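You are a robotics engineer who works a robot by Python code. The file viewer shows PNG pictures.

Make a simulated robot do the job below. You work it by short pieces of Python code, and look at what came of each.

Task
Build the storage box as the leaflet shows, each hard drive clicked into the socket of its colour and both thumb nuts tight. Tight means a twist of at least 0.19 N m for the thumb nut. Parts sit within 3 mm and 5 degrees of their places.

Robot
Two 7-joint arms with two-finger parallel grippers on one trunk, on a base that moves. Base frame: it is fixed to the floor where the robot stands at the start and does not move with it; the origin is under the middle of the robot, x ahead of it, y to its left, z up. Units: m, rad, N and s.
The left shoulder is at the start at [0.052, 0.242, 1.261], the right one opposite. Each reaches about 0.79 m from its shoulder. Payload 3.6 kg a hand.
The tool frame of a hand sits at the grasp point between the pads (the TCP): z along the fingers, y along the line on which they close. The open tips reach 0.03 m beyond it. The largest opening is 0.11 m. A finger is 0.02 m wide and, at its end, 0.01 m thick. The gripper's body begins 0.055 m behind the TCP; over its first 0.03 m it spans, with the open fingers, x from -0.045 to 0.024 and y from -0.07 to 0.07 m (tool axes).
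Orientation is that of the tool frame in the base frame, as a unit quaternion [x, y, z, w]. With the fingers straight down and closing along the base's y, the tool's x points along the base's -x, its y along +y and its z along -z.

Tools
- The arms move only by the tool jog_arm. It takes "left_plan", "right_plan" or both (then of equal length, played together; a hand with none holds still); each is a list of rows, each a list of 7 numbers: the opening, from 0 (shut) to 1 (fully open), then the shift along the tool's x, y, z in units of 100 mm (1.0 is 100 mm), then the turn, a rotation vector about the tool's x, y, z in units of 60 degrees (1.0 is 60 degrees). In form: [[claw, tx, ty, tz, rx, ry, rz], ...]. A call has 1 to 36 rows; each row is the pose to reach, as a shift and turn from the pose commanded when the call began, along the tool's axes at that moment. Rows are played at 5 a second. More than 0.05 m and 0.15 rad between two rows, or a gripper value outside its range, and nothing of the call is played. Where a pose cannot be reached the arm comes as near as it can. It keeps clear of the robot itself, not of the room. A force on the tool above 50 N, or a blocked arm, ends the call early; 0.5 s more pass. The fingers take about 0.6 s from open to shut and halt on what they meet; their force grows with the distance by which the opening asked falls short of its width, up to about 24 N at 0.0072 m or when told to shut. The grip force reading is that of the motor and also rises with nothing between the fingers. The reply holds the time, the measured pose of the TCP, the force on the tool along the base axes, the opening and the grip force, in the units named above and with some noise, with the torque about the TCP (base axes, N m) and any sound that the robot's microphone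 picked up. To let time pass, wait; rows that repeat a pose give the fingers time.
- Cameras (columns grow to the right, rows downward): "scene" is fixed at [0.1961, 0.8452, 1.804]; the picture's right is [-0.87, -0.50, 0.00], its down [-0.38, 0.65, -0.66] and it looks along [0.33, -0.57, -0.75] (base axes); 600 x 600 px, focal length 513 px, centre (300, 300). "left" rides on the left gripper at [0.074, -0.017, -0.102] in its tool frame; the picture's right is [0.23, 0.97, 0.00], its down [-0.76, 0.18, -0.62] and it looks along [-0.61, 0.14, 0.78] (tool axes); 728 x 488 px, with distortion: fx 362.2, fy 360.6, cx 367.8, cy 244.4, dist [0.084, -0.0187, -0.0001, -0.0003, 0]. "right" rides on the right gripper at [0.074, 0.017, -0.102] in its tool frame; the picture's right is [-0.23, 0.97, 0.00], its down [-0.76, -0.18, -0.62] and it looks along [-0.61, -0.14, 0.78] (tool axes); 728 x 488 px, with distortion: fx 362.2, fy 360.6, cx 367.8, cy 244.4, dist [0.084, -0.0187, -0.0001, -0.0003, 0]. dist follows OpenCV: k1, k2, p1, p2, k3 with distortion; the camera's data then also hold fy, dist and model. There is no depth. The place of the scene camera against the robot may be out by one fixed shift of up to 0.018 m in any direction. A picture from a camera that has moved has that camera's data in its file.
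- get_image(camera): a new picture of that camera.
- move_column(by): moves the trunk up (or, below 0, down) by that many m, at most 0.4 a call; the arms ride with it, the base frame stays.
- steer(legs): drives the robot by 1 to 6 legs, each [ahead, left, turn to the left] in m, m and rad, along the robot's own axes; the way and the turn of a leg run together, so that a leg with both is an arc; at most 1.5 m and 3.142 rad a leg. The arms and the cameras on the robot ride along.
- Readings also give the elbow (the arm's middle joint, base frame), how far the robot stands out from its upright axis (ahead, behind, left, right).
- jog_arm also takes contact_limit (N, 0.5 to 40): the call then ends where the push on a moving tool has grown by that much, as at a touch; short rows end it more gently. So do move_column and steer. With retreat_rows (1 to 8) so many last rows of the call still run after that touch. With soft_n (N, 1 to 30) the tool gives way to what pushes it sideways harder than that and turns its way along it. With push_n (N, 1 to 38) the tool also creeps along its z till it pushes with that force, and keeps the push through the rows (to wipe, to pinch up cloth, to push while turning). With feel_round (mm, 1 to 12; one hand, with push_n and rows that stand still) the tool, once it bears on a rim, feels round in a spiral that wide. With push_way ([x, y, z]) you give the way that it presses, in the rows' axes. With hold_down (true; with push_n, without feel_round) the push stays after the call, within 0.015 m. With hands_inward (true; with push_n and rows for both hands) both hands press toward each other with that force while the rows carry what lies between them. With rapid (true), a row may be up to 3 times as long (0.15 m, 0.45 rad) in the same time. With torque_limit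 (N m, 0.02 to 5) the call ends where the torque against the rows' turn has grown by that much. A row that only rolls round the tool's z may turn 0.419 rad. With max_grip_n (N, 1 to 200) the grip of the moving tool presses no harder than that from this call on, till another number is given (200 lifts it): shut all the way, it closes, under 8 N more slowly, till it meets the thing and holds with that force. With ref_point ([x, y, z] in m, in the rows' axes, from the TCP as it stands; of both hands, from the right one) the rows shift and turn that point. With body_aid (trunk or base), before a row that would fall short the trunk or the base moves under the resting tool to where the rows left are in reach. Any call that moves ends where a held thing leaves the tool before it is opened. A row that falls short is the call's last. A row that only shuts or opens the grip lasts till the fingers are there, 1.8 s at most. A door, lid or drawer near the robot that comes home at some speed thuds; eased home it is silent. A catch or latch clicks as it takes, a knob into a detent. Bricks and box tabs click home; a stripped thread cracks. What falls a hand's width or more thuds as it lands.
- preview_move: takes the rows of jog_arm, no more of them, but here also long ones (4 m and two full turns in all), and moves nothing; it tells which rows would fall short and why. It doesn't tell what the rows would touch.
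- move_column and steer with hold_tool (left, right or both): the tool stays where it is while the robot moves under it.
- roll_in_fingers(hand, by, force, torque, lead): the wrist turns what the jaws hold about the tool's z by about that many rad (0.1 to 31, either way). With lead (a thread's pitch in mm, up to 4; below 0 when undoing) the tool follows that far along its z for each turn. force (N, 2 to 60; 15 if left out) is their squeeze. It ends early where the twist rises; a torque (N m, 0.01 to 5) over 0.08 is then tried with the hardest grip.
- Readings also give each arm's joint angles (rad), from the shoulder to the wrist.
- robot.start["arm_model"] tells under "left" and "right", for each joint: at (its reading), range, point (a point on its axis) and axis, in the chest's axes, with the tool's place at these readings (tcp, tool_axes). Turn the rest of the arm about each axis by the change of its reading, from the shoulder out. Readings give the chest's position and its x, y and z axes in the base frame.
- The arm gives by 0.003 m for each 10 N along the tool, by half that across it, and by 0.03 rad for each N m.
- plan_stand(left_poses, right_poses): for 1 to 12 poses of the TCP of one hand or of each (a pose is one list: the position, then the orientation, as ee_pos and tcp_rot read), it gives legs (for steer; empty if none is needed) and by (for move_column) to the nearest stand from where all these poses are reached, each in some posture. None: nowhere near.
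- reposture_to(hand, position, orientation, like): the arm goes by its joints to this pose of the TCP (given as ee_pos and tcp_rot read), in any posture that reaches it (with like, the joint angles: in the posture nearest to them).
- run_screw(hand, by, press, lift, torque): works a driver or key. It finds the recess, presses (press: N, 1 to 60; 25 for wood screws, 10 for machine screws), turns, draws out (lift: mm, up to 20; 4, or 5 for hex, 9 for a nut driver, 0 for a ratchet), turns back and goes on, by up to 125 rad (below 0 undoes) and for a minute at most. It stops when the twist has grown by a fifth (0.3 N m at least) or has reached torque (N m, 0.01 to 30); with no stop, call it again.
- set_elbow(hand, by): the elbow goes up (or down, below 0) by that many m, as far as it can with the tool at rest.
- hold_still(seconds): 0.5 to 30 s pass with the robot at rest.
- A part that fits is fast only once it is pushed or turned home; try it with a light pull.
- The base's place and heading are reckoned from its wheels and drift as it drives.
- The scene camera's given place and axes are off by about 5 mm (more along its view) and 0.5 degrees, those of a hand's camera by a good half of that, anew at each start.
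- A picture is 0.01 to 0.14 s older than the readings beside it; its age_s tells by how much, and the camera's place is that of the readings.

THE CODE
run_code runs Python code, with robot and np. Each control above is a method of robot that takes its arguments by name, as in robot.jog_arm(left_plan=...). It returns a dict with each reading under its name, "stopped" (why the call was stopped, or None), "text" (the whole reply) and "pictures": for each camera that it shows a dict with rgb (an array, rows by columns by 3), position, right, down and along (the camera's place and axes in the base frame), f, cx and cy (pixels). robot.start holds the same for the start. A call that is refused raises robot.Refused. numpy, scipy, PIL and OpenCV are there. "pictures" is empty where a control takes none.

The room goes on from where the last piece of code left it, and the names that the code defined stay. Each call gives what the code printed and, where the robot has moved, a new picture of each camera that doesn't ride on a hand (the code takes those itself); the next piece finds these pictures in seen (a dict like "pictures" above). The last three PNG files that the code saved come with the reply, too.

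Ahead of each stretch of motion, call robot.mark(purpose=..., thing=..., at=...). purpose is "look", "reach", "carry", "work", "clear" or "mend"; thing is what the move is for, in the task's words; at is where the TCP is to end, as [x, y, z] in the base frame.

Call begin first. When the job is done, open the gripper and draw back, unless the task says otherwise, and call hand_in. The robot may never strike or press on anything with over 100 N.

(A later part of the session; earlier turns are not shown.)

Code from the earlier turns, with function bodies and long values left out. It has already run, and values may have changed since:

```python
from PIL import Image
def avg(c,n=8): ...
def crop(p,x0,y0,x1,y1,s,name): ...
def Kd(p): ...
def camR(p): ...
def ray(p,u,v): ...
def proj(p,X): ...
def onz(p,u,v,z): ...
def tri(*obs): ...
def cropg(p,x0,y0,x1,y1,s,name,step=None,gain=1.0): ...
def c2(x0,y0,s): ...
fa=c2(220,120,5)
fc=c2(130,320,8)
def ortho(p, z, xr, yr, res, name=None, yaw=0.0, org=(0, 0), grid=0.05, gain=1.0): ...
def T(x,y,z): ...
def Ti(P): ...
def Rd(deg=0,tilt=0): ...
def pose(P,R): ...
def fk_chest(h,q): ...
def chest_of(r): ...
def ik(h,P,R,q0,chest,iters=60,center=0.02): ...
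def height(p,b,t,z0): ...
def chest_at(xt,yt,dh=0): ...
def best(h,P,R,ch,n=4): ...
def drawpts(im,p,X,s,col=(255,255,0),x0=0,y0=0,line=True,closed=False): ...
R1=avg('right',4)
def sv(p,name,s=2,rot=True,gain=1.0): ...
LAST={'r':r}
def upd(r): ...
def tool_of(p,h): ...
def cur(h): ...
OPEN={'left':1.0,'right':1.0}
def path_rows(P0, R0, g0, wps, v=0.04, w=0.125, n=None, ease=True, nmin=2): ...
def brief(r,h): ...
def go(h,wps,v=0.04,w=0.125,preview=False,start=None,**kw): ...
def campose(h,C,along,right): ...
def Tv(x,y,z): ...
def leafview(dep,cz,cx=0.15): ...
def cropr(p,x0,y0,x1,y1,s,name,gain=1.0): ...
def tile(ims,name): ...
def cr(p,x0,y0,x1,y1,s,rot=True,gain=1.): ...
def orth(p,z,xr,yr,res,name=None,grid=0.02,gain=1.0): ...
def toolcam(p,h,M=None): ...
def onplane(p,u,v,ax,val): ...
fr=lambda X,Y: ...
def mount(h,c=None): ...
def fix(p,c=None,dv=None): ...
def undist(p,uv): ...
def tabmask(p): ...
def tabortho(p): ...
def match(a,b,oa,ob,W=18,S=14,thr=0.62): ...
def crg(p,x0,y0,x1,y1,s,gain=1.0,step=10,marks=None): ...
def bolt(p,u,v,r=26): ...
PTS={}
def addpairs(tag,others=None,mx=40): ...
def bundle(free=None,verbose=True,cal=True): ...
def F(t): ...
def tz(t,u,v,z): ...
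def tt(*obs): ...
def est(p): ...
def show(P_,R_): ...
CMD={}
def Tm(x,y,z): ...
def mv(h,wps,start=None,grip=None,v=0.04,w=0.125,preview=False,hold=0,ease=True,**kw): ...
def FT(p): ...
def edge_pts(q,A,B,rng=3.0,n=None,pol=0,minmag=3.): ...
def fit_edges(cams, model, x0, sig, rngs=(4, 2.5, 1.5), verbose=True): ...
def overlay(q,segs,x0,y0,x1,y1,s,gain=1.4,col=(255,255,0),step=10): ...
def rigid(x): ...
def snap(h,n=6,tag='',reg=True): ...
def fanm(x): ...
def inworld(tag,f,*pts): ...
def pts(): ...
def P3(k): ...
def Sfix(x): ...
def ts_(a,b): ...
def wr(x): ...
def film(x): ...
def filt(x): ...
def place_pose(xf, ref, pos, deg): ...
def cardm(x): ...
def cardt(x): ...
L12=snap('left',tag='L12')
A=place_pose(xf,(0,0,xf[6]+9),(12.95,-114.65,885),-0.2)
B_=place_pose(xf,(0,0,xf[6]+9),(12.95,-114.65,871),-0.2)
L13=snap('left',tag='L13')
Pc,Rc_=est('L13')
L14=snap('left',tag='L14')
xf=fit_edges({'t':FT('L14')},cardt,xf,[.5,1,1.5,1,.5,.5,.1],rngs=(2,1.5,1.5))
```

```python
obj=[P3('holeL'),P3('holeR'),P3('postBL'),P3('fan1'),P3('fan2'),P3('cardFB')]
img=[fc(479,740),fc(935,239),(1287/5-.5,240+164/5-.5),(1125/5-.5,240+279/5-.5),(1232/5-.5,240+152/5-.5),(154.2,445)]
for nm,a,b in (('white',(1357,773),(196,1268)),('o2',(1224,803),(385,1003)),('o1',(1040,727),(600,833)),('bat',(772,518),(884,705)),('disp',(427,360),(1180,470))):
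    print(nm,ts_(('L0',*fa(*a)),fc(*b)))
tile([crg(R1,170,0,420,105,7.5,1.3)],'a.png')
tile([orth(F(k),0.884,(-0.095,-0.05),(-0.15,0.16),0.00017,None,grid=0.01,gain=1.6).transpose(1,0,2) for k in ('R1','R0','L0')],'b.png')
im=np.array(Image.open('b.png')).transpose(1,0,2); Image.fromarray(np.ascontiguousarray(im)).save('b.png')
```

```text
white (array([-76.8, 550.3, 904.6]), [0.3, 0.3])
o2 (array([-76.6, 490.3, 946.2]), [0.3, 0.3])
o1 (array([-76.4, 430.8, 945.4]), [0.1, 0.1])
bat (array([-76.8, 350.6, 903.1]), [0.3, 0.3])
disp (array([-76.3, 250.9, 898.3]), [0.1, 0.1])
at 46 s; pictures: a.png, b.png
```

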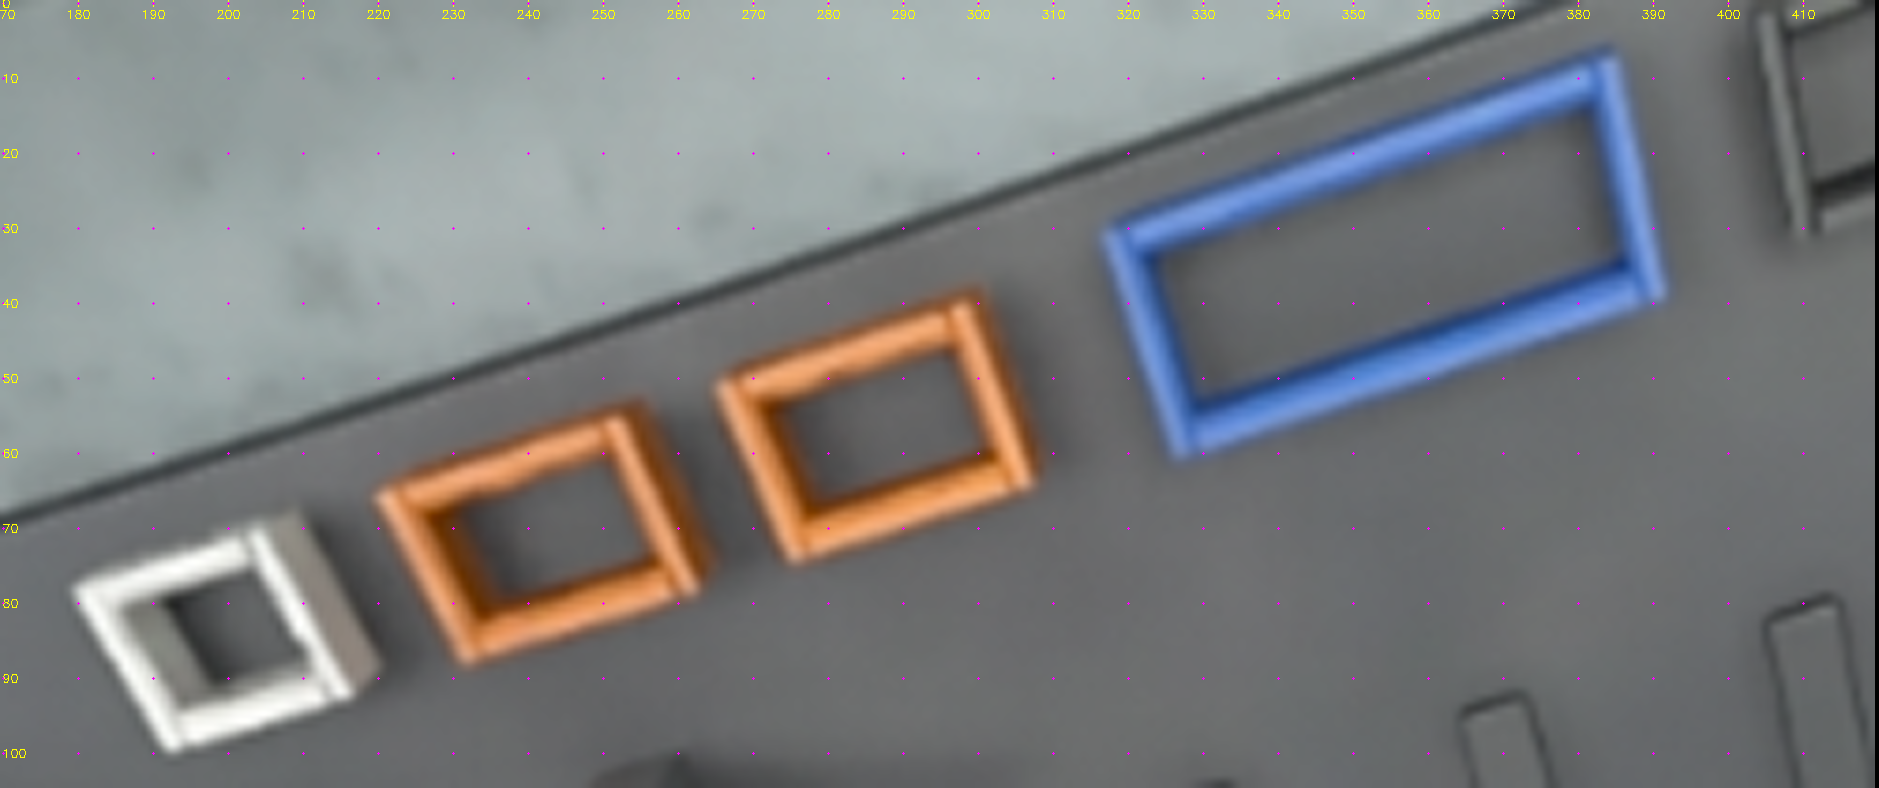

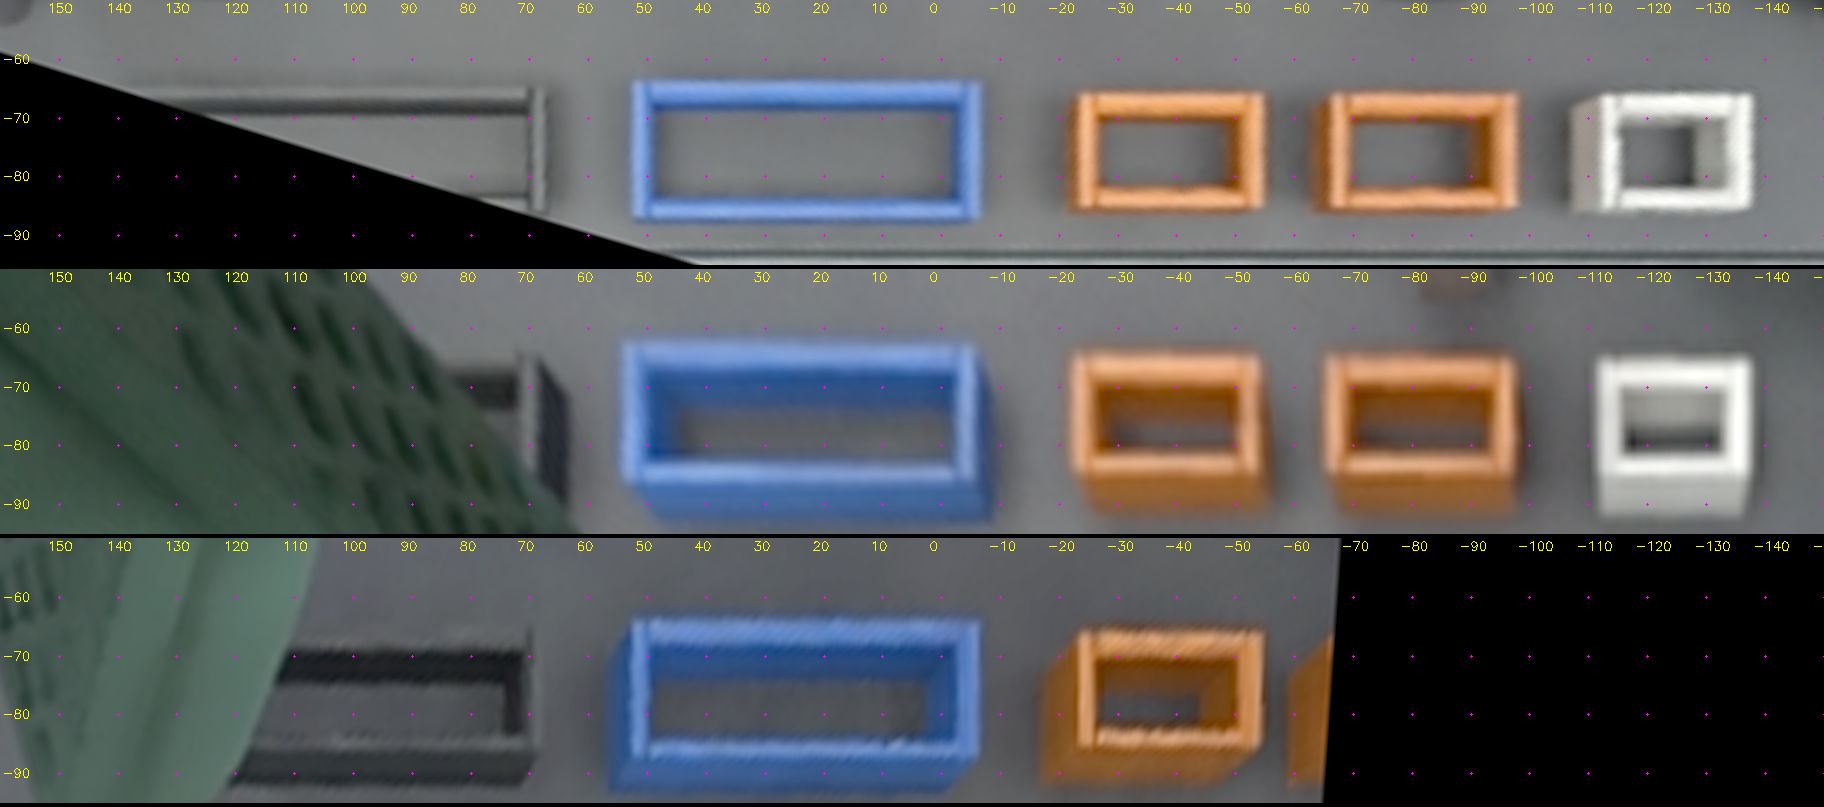

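```python
def release(h,tag,back,opening,**kw):
    # ease the push off (commanded pose up by back, m), then open; gives the start pose for the next move
    Pc,Rc_=est(tag); d=Rc_.inv().apply([0,0,back])*10
    rows=([[OPEN[h],*map(float,d),0,0,0]] if back>0.0005 else [])+[[opening,*map(float,d),0,0,0]]
    r=upd(robot.jog_arm(**{h+'_plan':rows},**kw)); OPEN[h]=opening; brief(r,h); CMD[h]=(Pc,Rc_); return Pc,Rc_
robot.mark(purpose='clear',thing='red card',at=Tm(19.6,-114,1010).tolist())
st=release('left','L14',0.009,0.05)
robot.mark(purpose='reach',thing='battery',at=Tm(-76.8,350.6,913).tolist())
r=mv('left',[(Tm(19.6,-114.5,990),Rd(0),0.05),(Tm(15,-95,1045),Rd(-3),0.1),(Tm(-30,110,1110),Rd(-42),0.25),(Tm(-65,270,1085),Rd(-75),0.35),(Tm(-76.8,350.6,985),Rd(-90.2),0.35)],start=st,v=0.044,w=0.13)
L15=snap('left',tag='L15'); sv(L15,'a.png',2.5,rot=False,gain=1.2)
print(addpairs('L15')); bundle(); print(show(*est('L15')))
```

```text
t=47.1 left T=[  19.8125 -116.8988  965.9   ] ypr=[-0.6 -0.1  0.1] F=[0.8, 0.4, 0.1] M=[-0.02, 0.02, -0.02] w=0.0066 gf=0.0 q=[1.302, -0.052, -1.536, 1.569, 1.864, -1.986, 2.302] stopped=None
   >> left joints allow a turn about the tool's z of: [5.585, -0.698]
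t=49.9 left T=[ -39.8854  172.5259 1107.3   ] ypr=[-54.5   0.1  -0.2] F=[-0.1, 0.3, 0.8] M=[-0.02, 0.0, -0.01] w=0.0327 gf=0.0 q=[1.424, 0.902, -1.14, 2.51, 2.539, -2.316, 1.543] stopped=None
   >> left hand out of reach, approached as far as the arm can: row 10 (row 10: joint 4 at its end (1 is at the shoulder); short by 0.019 m and 0.07 rad) | left joints allow a turn about the tool's z of: [4.887, -2.269]
{'L1': 22, 'L1b': 23, 'R1': 37, 'L2': 29, 'L3': 20, 'L4': 23, 'L0': 16, 'L6': 4, 'L8': 30, 'L9': 25, 'L10': 5, 'L11': 3, 'L12': 21, 'L13': 10, 'L14': 3}
left [-2.98 -4.82  1.4  -0.49 -0.07 -0.1 ] sd [0.3  0.13 0.59 0.03 0.04 0.04]
right [ 1.32 -1.1  -1.32 -0.15 -0.24  0.07] sd [0.33 0.15 0.6  0.05 0.07 0.06]
zt 0.8606 sd 0.0006 g [  9.76  30.     1.06  23.06 -64.44  46.16  25.34]
  L10 [ 0.1   0.2   0.6  -0.03 -0.01 -0.09] sd [0.31 0.3  0.33 0.06 0.07 0.04]
  L11 [ 0.36 -1.06  0.01  0.02 -0.01 -0.11] sd [0.29 0.29 0.31 0.06 0.07 0.04]
  L12 [-0.01 -0.19  0.19 -0.01  0.02  0.13] sd [0.27 0.29 0.27 0.03 0.05 0.03]
  L13 [-0.03  0.36 -0.43 -0.04  0.01  0.  ] sd [0.3  0.32 0.3  0.04 0.07 0.04]
  L14 [ 0.   -0.48 -0.44  0.01  0.02 -0.1 ] sd [0.3  0.36 0.31 0.05 0.07 0.05]
  L15 [ 0.84  0.01 -0.43 -0.03 -0.05  0.1 ] sd [0.27 0.33 0.27 0.04 0.04 0.03]
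{('R1', 'L3'): 1.1, ('L1', 'L4'): 1.22, ('L1b', 'L4'): 1.22, ('L2', 'L4'): 1.3, ('L3', 'L4'): 1.4, 'dv': 0.73, 'grip': 0.4}
(array([ -40.4 ,  171.64, 1109.02]), array([-54.41,  -0.06,  -0.23]))
at 50 s; pictures: scene, a.png
```

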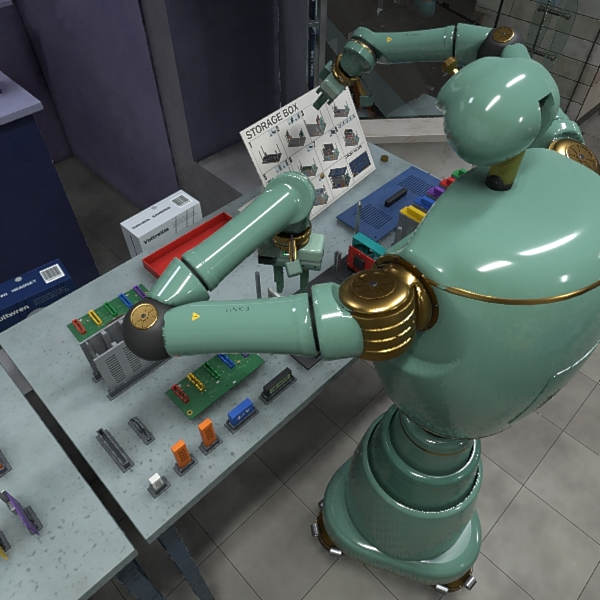

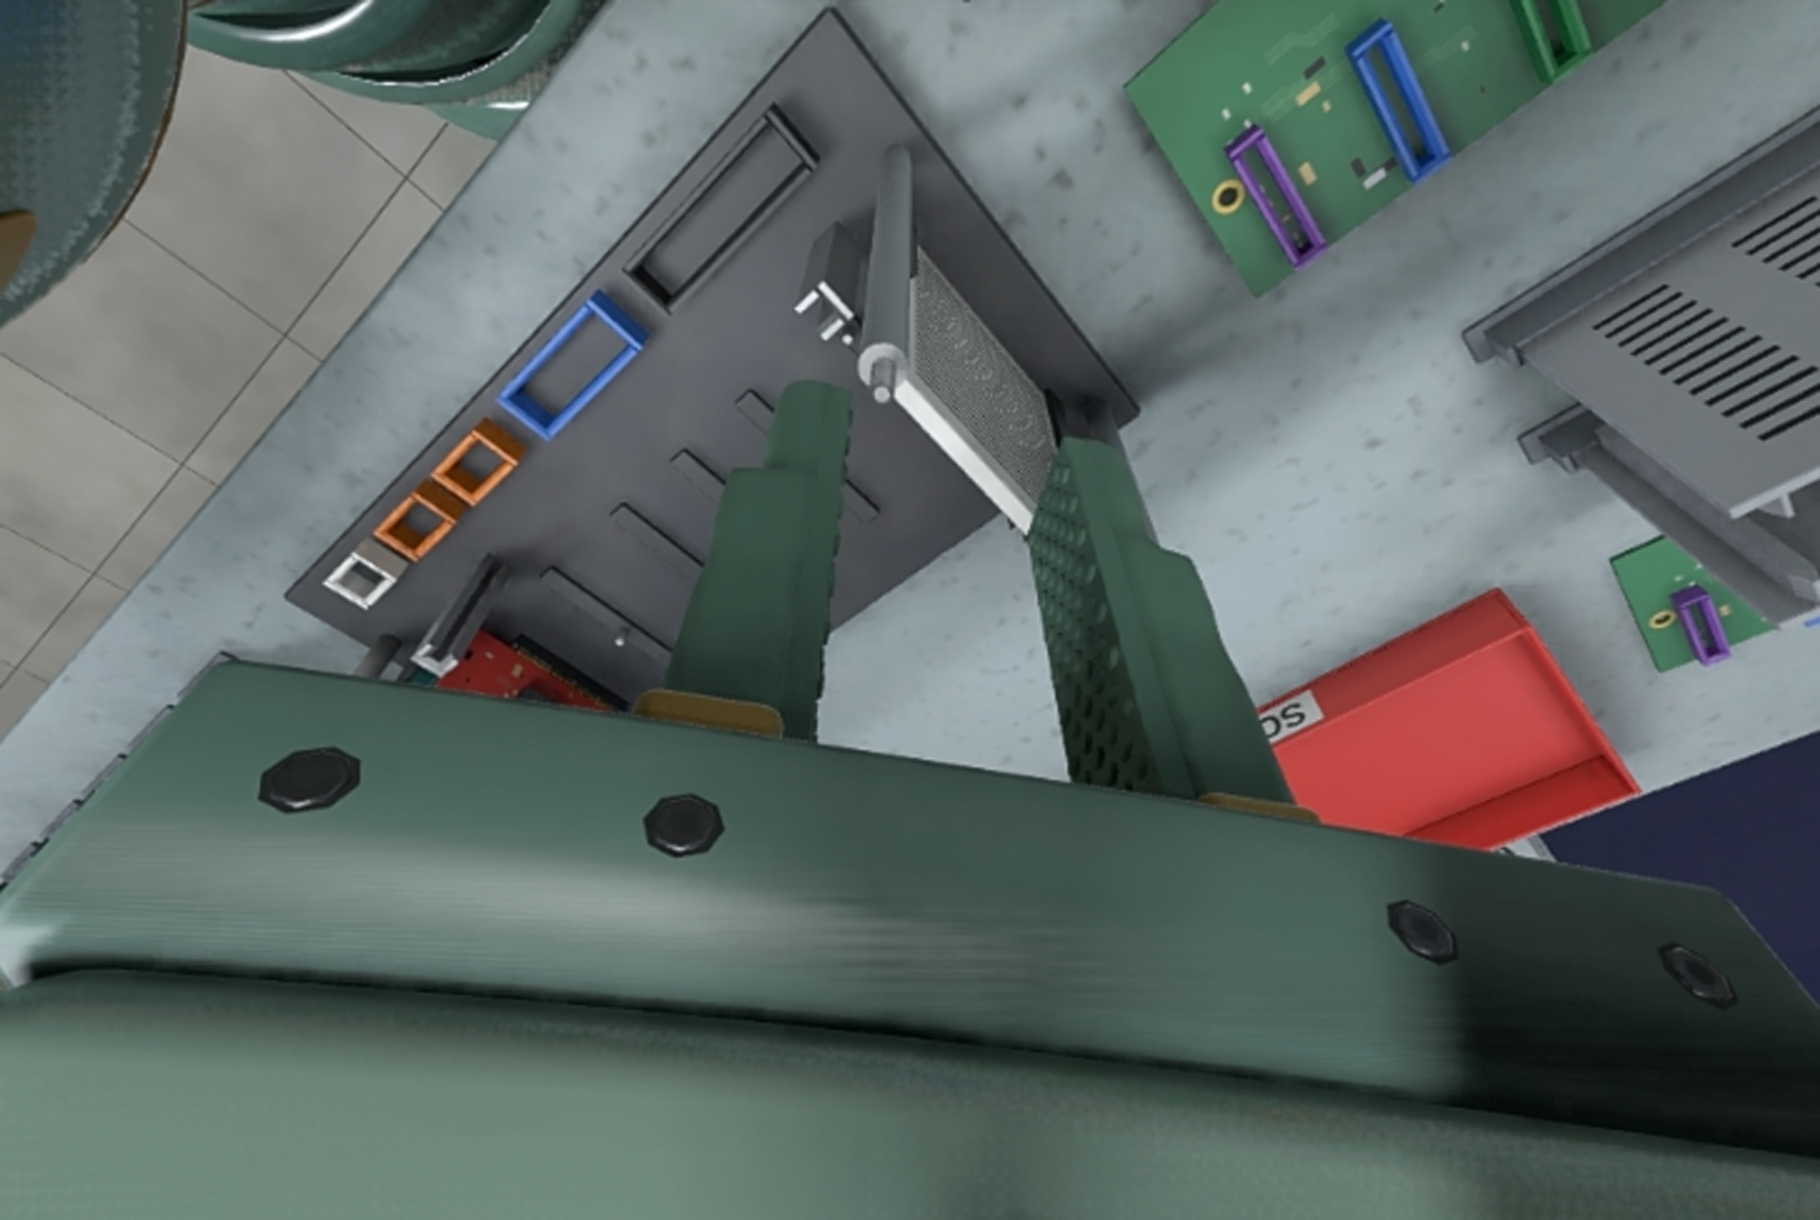

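```python
robot.mark(purpose='reach',thing='battery',at=Tm(-76.8,350.6,913).tolist())
r=upd(robot.move_column(by=0.14,hold_tool='left')); brief(r,'left'); brief(r,'right'); print(r['chest position'],r['chest axes'],r['trunk travel left (down, up)'])
OPEN['left']=r['left_width']/0.11
CH=chest_of(r); print(Ti(CH[0]+CH[1]@np.array([0.0195,0.2414,0])))
st=cur('left'); print(show(*st))
W=[(Tm(-60,280,1085),Rd(-75),0.35),(Tm(-76.8,350.6,985),Rd(-90.2),0.35)]
mv('left',W,start=st,preview=True)
```

```text
t=52.6 left T=[ -38.7769  171.0592 1108.6   ] ypr=[-54.4   0.2  -0.3] F=[0.7, -0.4, 0.1] M=[-0.01, -0.03, -0.05] w=0.0327 gf=0.1 q=[0.773, 0.855, -1.082, 2.36, 1.901, -2.255, 1.23] stopped=None
   >> the right hand was carried 0.017 m aside
t=52.6 right T=[ 307.9495 -291.4967 1334.3   ] ypr=[ 21.2 -38.2 -10.8] F=[0.1, 0.4, 0.4] M=[0.0, 0.06, -0.01] w=0.0 gf=18.6 q=[2.14, 0.538, -2.295, 1.279, -1.578, 0.845, -3.018] stopped=None
   >> the right hand was carried 0.017 m aside
[0.2144, 0.1775, 1.4021] [[0.9529, -0.3022, -0.0232], [0.3023, 0.9532, 0.0], [0.0222, -0.007, 0.9997]] [-0.516, 0.247]
[-0.2952  0.2345  1.4016]
(array([ -39.67,  170.68, 1108.85]), array([-54.5 ,   0.05,  -0.3 ]))
7 every row is in reach
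at 53 s; pictures: scene
```

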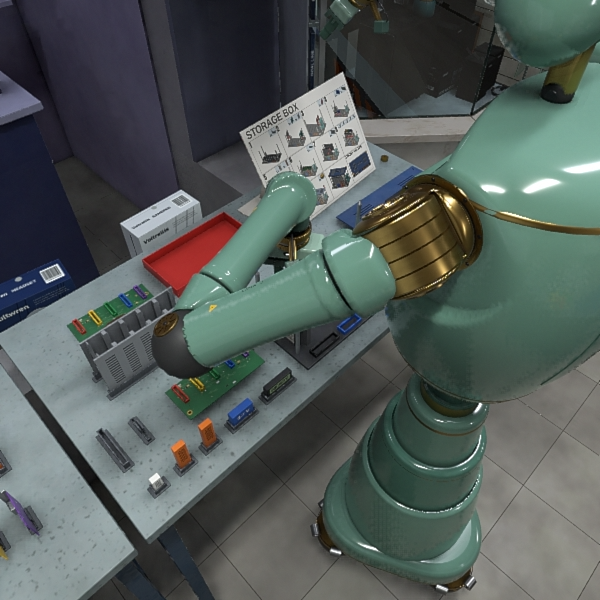

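```python
def mv(h,wps,start=None,grip=None,v=0.04,w=0.125,preview=False,hold=0,ease=True,check=True,**kw):
    P0,R0=start or CMD[h]
    rows=path_rows(P0,R0,OPEN[h],wps,v,w,ease=ease) if wps else []
    last=rows[-1] if rows else [OPEN[h],0,0,0,0,0,0]
    if grip is not None: rows.append([grip]+last[1:]); last=rows[-1]
    rows+= [list(last) for _ in range(hold)]
    if preview or (check and wps):
        tx=robot.preview_move(**{h+'_plan':rows})['text']
        if preview: print(len(rows),tx); return
        if not tx.startswith('every row is in reach'): raise RuntimeError('not moved: '+tx)
    r=upd(robot.jog_arm(**{h+'_plan':rows},**kw)); OPEN[h]=last[0]; brief(r,h)
    if r['stopped'] or 'push_n' in kw or 'soft_n' in kw or 'out of reach' in r['text']: CMD[h]=cur(h)
    elif wps: CMD[h]=(np.array(wps[-1][0]),wps[-1][1])
    else: CMD[h]=(P0,R0)
    return r
r=mv('left',W,start=st)
L16=snap('left',tag='L16'); sv(L16,'a.png',2.5,rot=False,gain=1.2)
print(addpairs('L16')); bundle(free=['L16'],cal=False); print(show(*est('L16')))
```

```text
t=54.4 left T=[-79.5934 350.6811 984.    ] ypr=[-89.8   0.   -0.3] F=[0.2, -0.2, 0.0] M=[-0.02, -0.03, -0.05] w=0.0385 gf=0.0 q=[0.126, 1.356, -0.86, 2.162, 1.283, -1.323, -0.291] stopped=None
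   >> left joints allow a turn about the tool's z of: [2.618, -3.316]
{'L1': 21, 'L1b': 21, 'R1': 10, 'L3': 4, 'L4': 9, 'L0': 7, 'L6': 8, 'L8': 3, 'L10': 11, 'L11': 7, 'L12': 8, 'L15': 34}
  L16 [ 0.69 -0.56 -0.83 -0.01  0.01  0.09] sd [0.22 0.18 0.28 0.05 0.05 0.04]
{('L8', 'L16'): 1.2, 'dv': 0.84}
(array([-80.04, 348.81, 984.88]), array([-89.96,   0.1 ,  -0.15]))
at 54 s; pictures: scene, a.png
```

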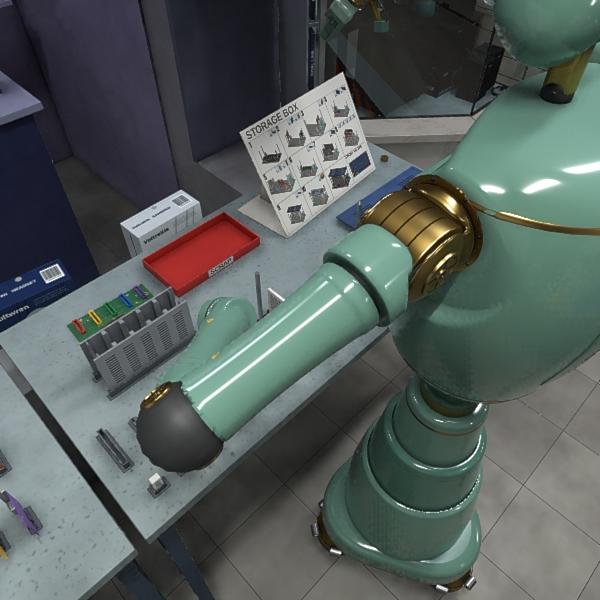

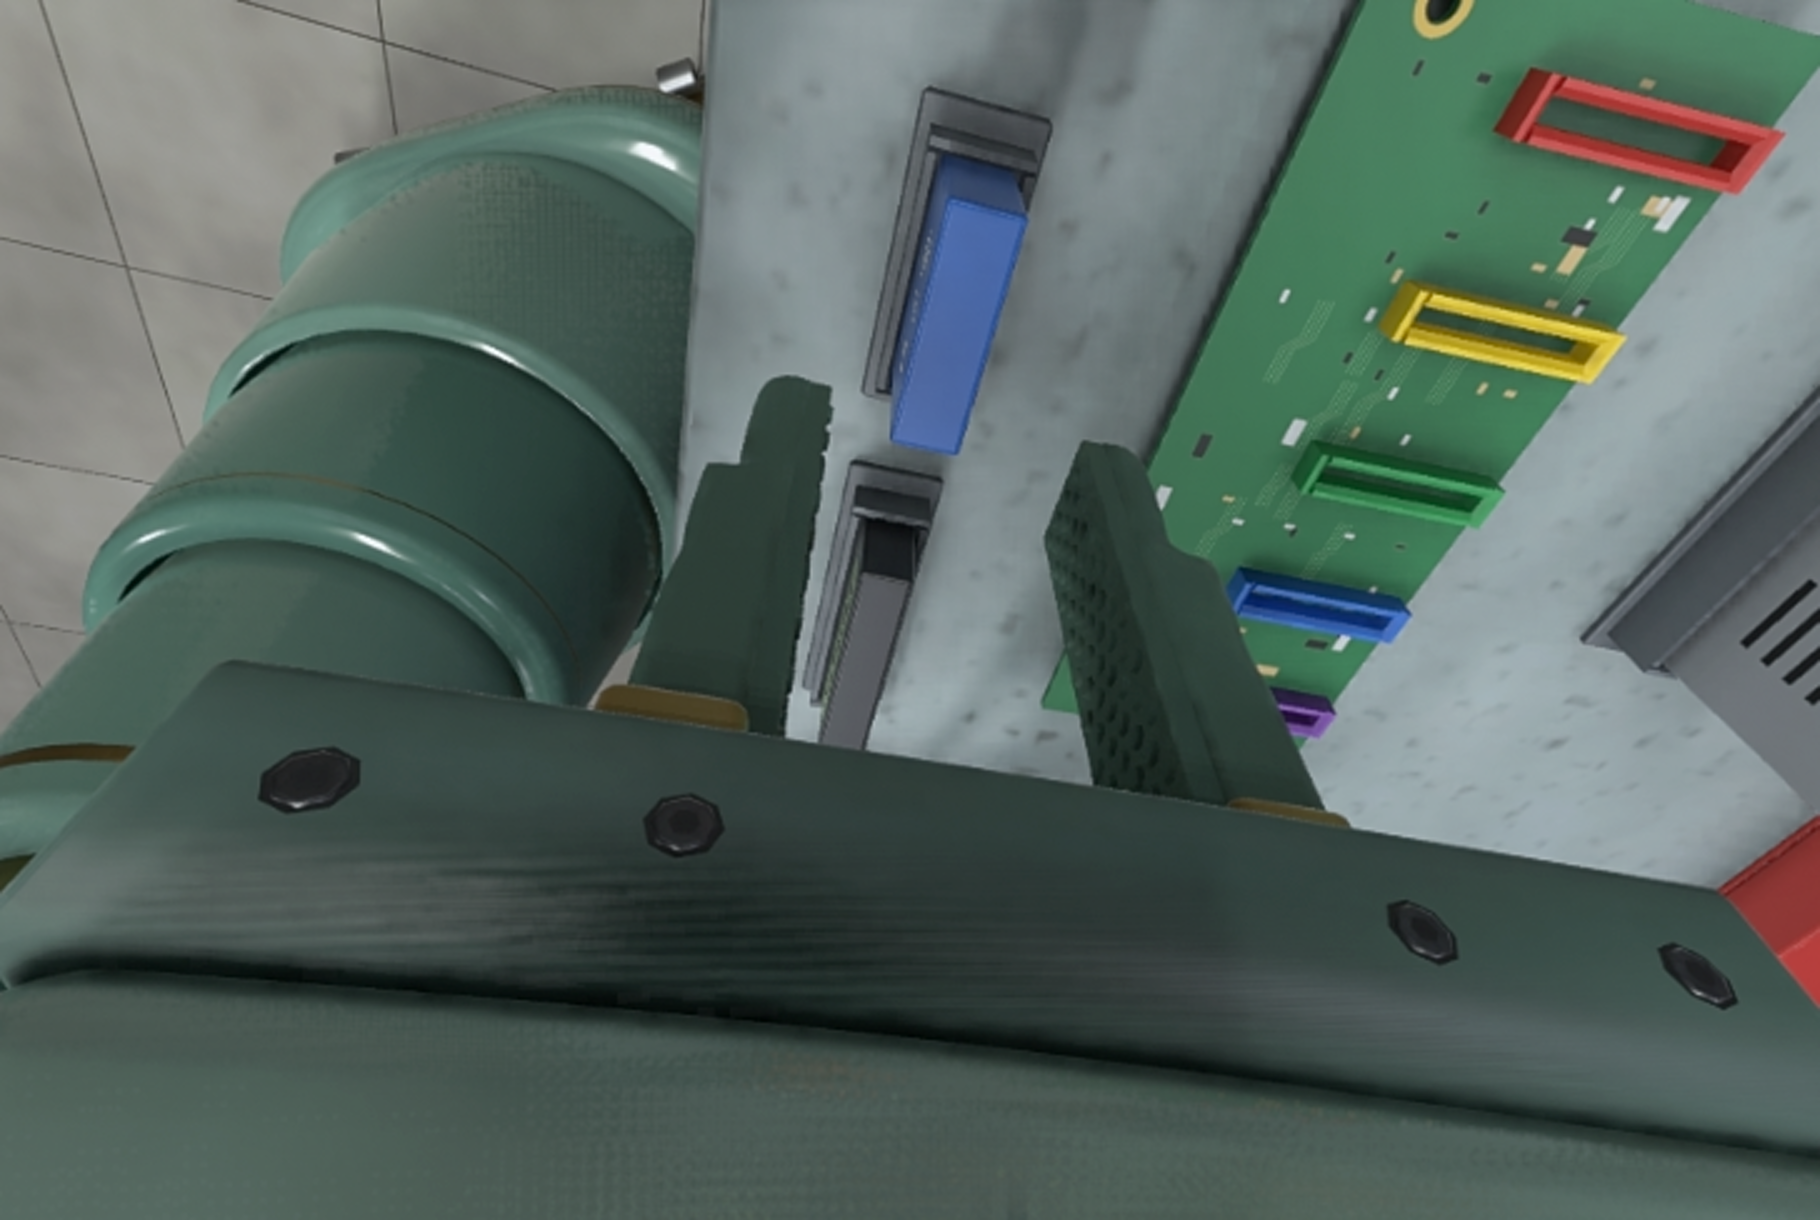

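```python
print('elbow',Ti(LAST['r']['left_elbow']))
def rect(x,sides='NFLR',m=1.0):
    f=wr([x[0],x[1],x[2],0,0,x[3]]); a,b=x[4],x[5]
    D={'N':(f(-a,-b+m,0),f(-a,b-m,0)),'F':(f(a,-b+m,0),f(a,b-m,0)),'L':(f(-a+m,b,0),f(a-m,b,0)),'R':(f(-a+m,-b,0),f(a-m,-b,0))}
    return [D[s] for s in sides]
def fitrect(views,x0,sig=(2,2,2,.5,1,1),name=None,rngs=(3,2,1.5),zoom=6):
    cams={k:F(k) for k in views}; model=lambda x:{k:rect(x,views[k]) for k in views}
    x=fit_edges(cams,model,x0,sig,rngs); ims=[]
    for k in views:
        uv=proj(cams[k],np.array([s[:2] for s in rect(x)]).reshape(-1,3)); lo=np.maximum(uv.min(0)-10,0).astype(int); hi=np.minimum(uv.max(0)+10,[728,488]).astype(int)
        ims.append(overlay(cams[k],model(x)[k],lo[0],lo[1],hi[0],hi[1],zoom,1.3))
    if name: tile(ims,name)
    return x
XB=fitrect({'L16':'NFLR','L0':'NFLR'},[-76.8,350.6,903,0,8,26],name='a.png')
XD=fitrect({'L16':'NFL','L0':'NFLR'},[-76.3,250.9,898,0,6,36],name='b.png')
Image.fromarray(np.vstack([orth(F(k),0.8845,(-0.095,-0.05),(-0.15,0.16),0.00017,None,grid=0.01,gain=1.6) for k in ('R1','L15')])).save('c.png')
```

```text
elbow [-0.2524  0.5361  1.3162]
fit [-77.29 350.95 904.91  -0.15   7.7   25.63] sd [0.08 0.09 0.23 0.24 0.07 0.07] 
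  res [(20, -0.08), (25, 0.01), (9, -0.01), (7, -0.07), (11, 0.29), (11, -0.0), (3, 0.11), (2, 0.07)]
fit [-77.09 250.91 900.26  -0.27   6.55  34.85] sd [0.11 0.15 0.26 0.24 0.09 0.15] 
  res [(11, -0.11), (23, -0.03), (5, -0.11), (4, 0.26), (18, 0.03), (3, 0.1), (3, 0.07)]
at 54 s; pictures: a.png, b.png, c.png
```

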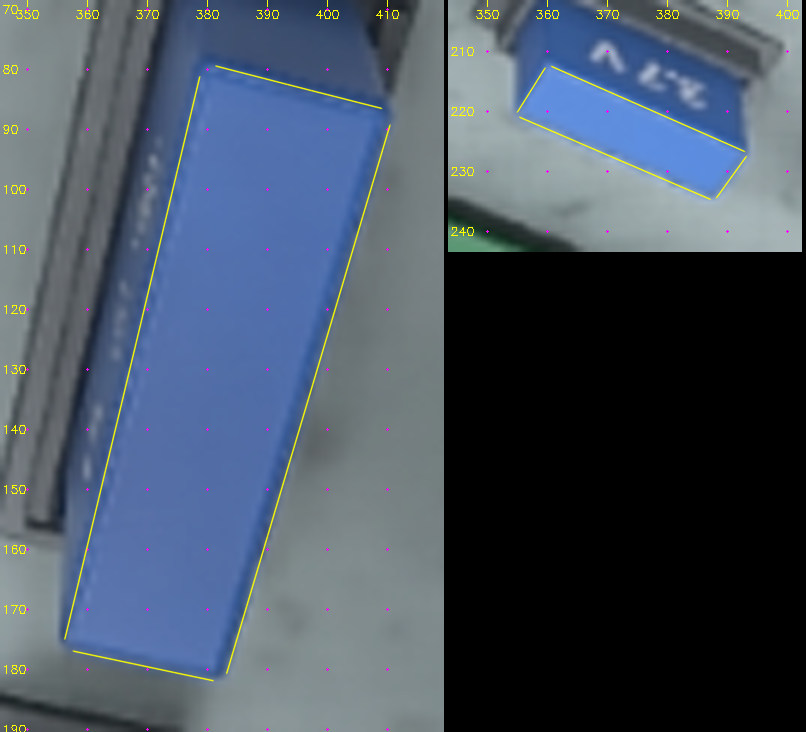

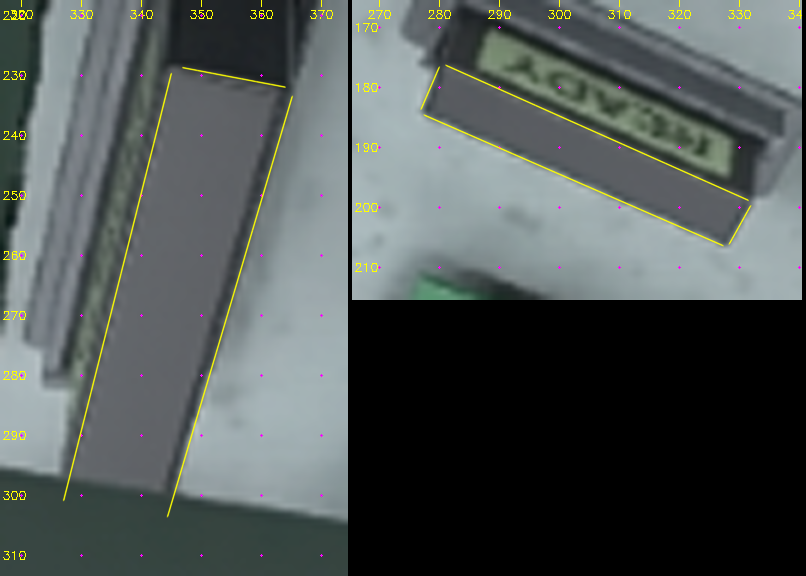

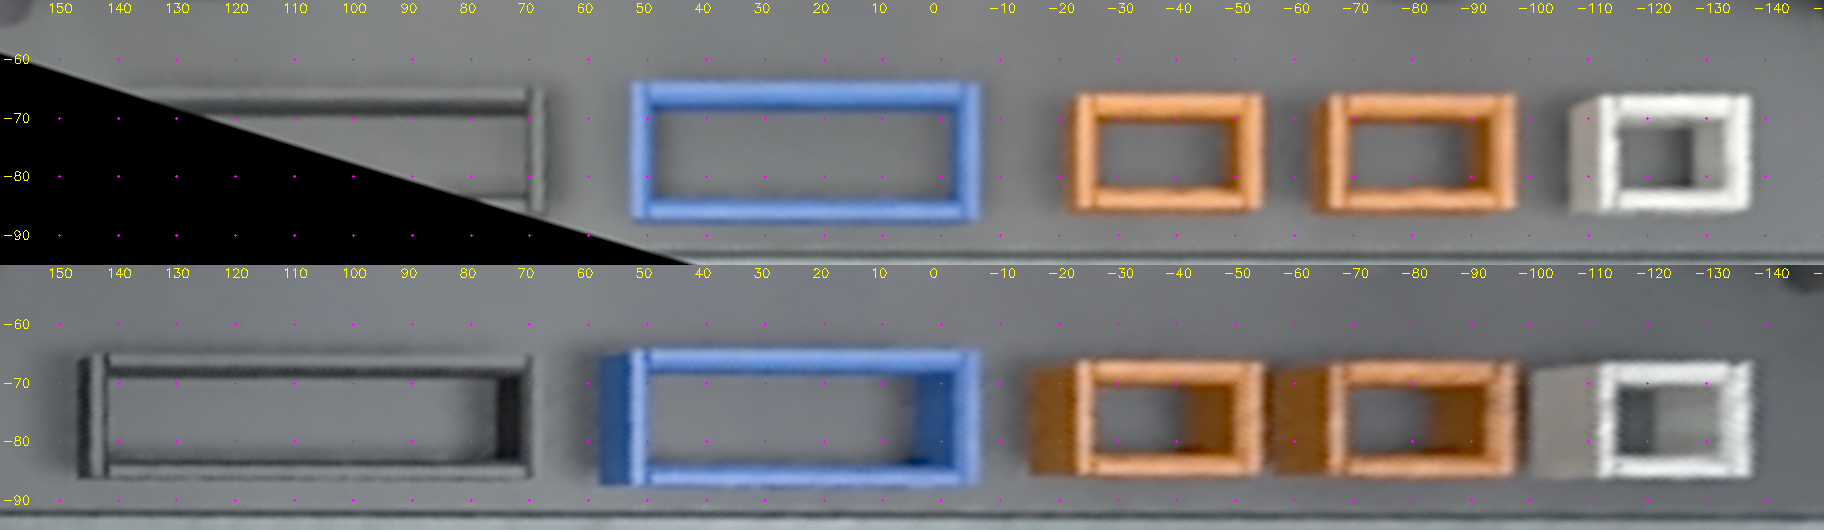

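```python
r=mv('left',[(Tm(-77.3,351,945),Rd(-90.2),0.32),(Tm(-77.3,351,915),Rd(-90.2),0.27)],start=est('L16'),grip=0.0,v=0.03)
L17=snap('left',tag='L17'); print(addpairs('L17')); bundle(free=['L17'],cal=False); print(show(*est('L17')))
def blk(a,b,H,xend=14,bottom=False):
    def m(x):
        f=rigid(x)
        s=[(f(a-1,b,.3),f(xend,b,.3)),(f(a-1,-b,.3),f(xend,-b,.3)),(f(a,-b+1,.3),f(a,b-1,.3)),(f(a,b,2),f(a,b,H-(2 if bottom else 15)))]
        if bottom: s+=[(f(a,-b+1,H),f(a,b-1,H)),(f(a-1,-b,H),f(max(a-25,-a+1),-b,H))]
        return {'t':s}
    return m
m=blk(26,8,42); xf=fit_edges({'t':FT('L17')},m,[0,0,10,0,0,0],[1,.5,.7,.5,1,.3],rngs=(3,2,1.5))
tile([overlay(FT('L17'),m(xf)['t'],330,60,460,260,5)],'a.png')
Pc,Rc_=est('L17'); c=Ti(Pc)*1000
W=[(Tm(c[0],c[1],925),Rc_,0),(Tm(c[0],c[1],950),Rc_,0),(Tm(-88,290,1005),Rd(-90.2),0),(Tm(-93,190,1022),Rd(-90.2),0),(Tm(-91,90,1020),Rd(-90.2),0),(Tm(-78,30,985),Rd(-90.2),0),(Tm(-75.6,23,947),Rd(-90.2),0)]
mv('left',W,start=(Pc,Rc_),preview=True)
```

```text
t=56.0 left T=[-76.3904 352.6586 915.3   ] ypr=[-89.9  -0.2   0.1] F=[-0.5, 0.8, 0.4] M=[0.02, 0.04, 0.02] w=0.0148 gf=23.9 q=[0.065, 1.19, -0.864, 1.944, 1.157, -1.234, -0.412] stopped=None
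   >> left joints allow a turn about the tool's z of: [2.618, -4.189]
{}
  L17 [0. 0. 0. 0. 0. 0.] sd [0.7  0.7  0.7  0.08 0.08 0.08]
{'dv': 0.0}
(array([-76.22, 353.17, 915.89]), array([-90.04,  -0.1 ,   0.19]))
fit [-1.78 -0.22 10.85  0.11 -0.54  0.15] sd [0.23 0.15 0.53 0.43 0.6  0.28] 
  res [(10, -0.61), (4, 0.2), (14, -0.07), (7, 0.04)]
12 every row is in reach
at 56 s; pictures: scene, a.png
```

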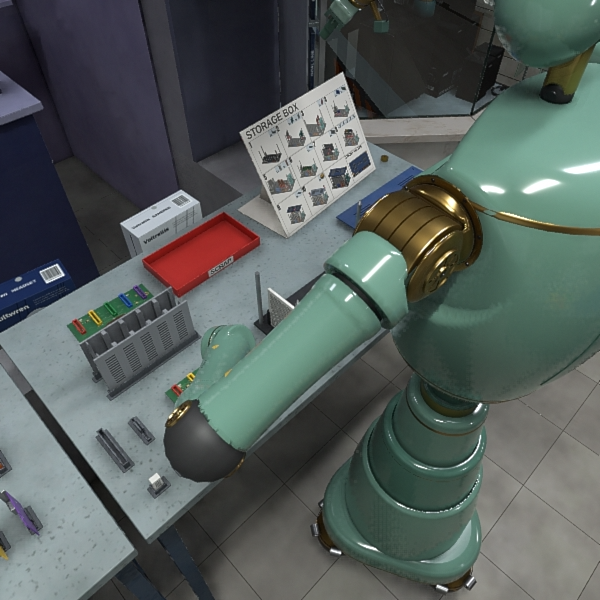

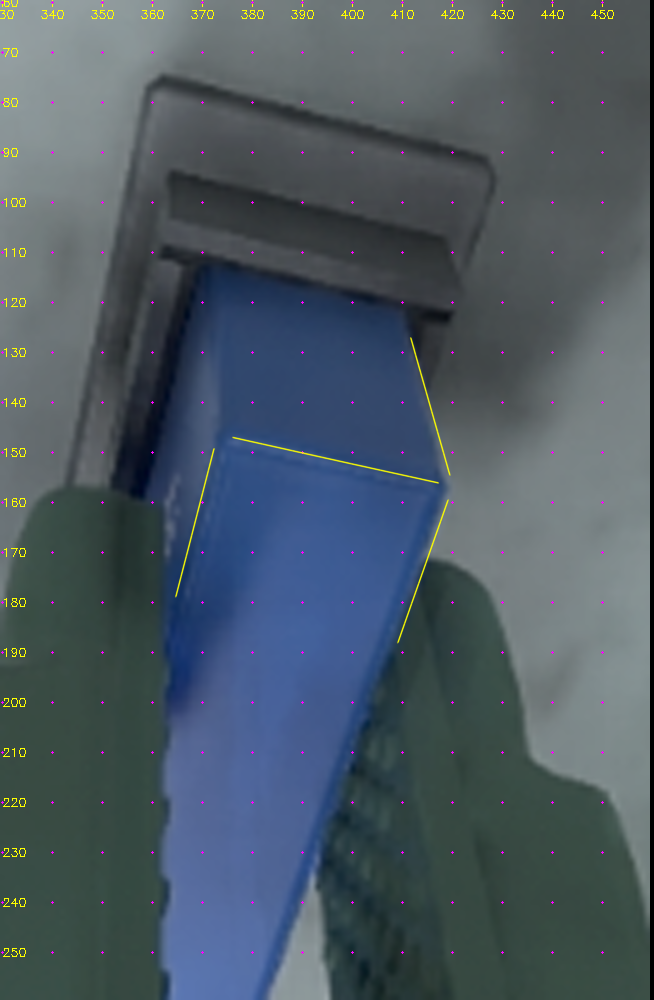

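```python
W[-1]=(Tm(-75.6,24.8,947),Rd(-90.2),0)
robot.mark(purpose='carry',thing='battery',at=Tm(-75.6,24.8,924).tolist())
r=mv('left',W,start=(Pc,Rc_))
L18=snap('left',tag='L18'); print(addpairs('L18')); bundle(free=['L18'],cal=False); print(show(*est('L18')))
sv(L18,'a.png',2.5,rot=False,gain=1.4)
tile([crg(L18,330,60,450,200,8,1.5)],'b.png')
```

```text
t=59.5 left T=[-75.2525  28.3314 945.9   ] ypr=[-90.4   0.2   0.1] F=[0.3, -1.2, -1.1] M=[-0.01, 0.02, -0.02] w=0.0148 gf=23.7 q=[0.422, 0.328, -1.22, 1.876, 1.199, -2.093, 0.445] stopped=None
   >> left joints allow a turn about the tool's z of: [3.665, -2.618]
{'R1': 25, 'L0': 21, 'L8': 23, 'L9': 18, 'L15': 8}
  L18 [-0.45 -0.32 -1.15  0.07  0.11  0.  ] sd [0.32 0.3  0.39 0.06 0.06 0.06]
{'dv': 0.98}
(array([-75.36,  26.23, 945.77]), array([-90.47,  -0.06,   0.18]))
at 60 s; pictures: scene, a.png, b.png
```

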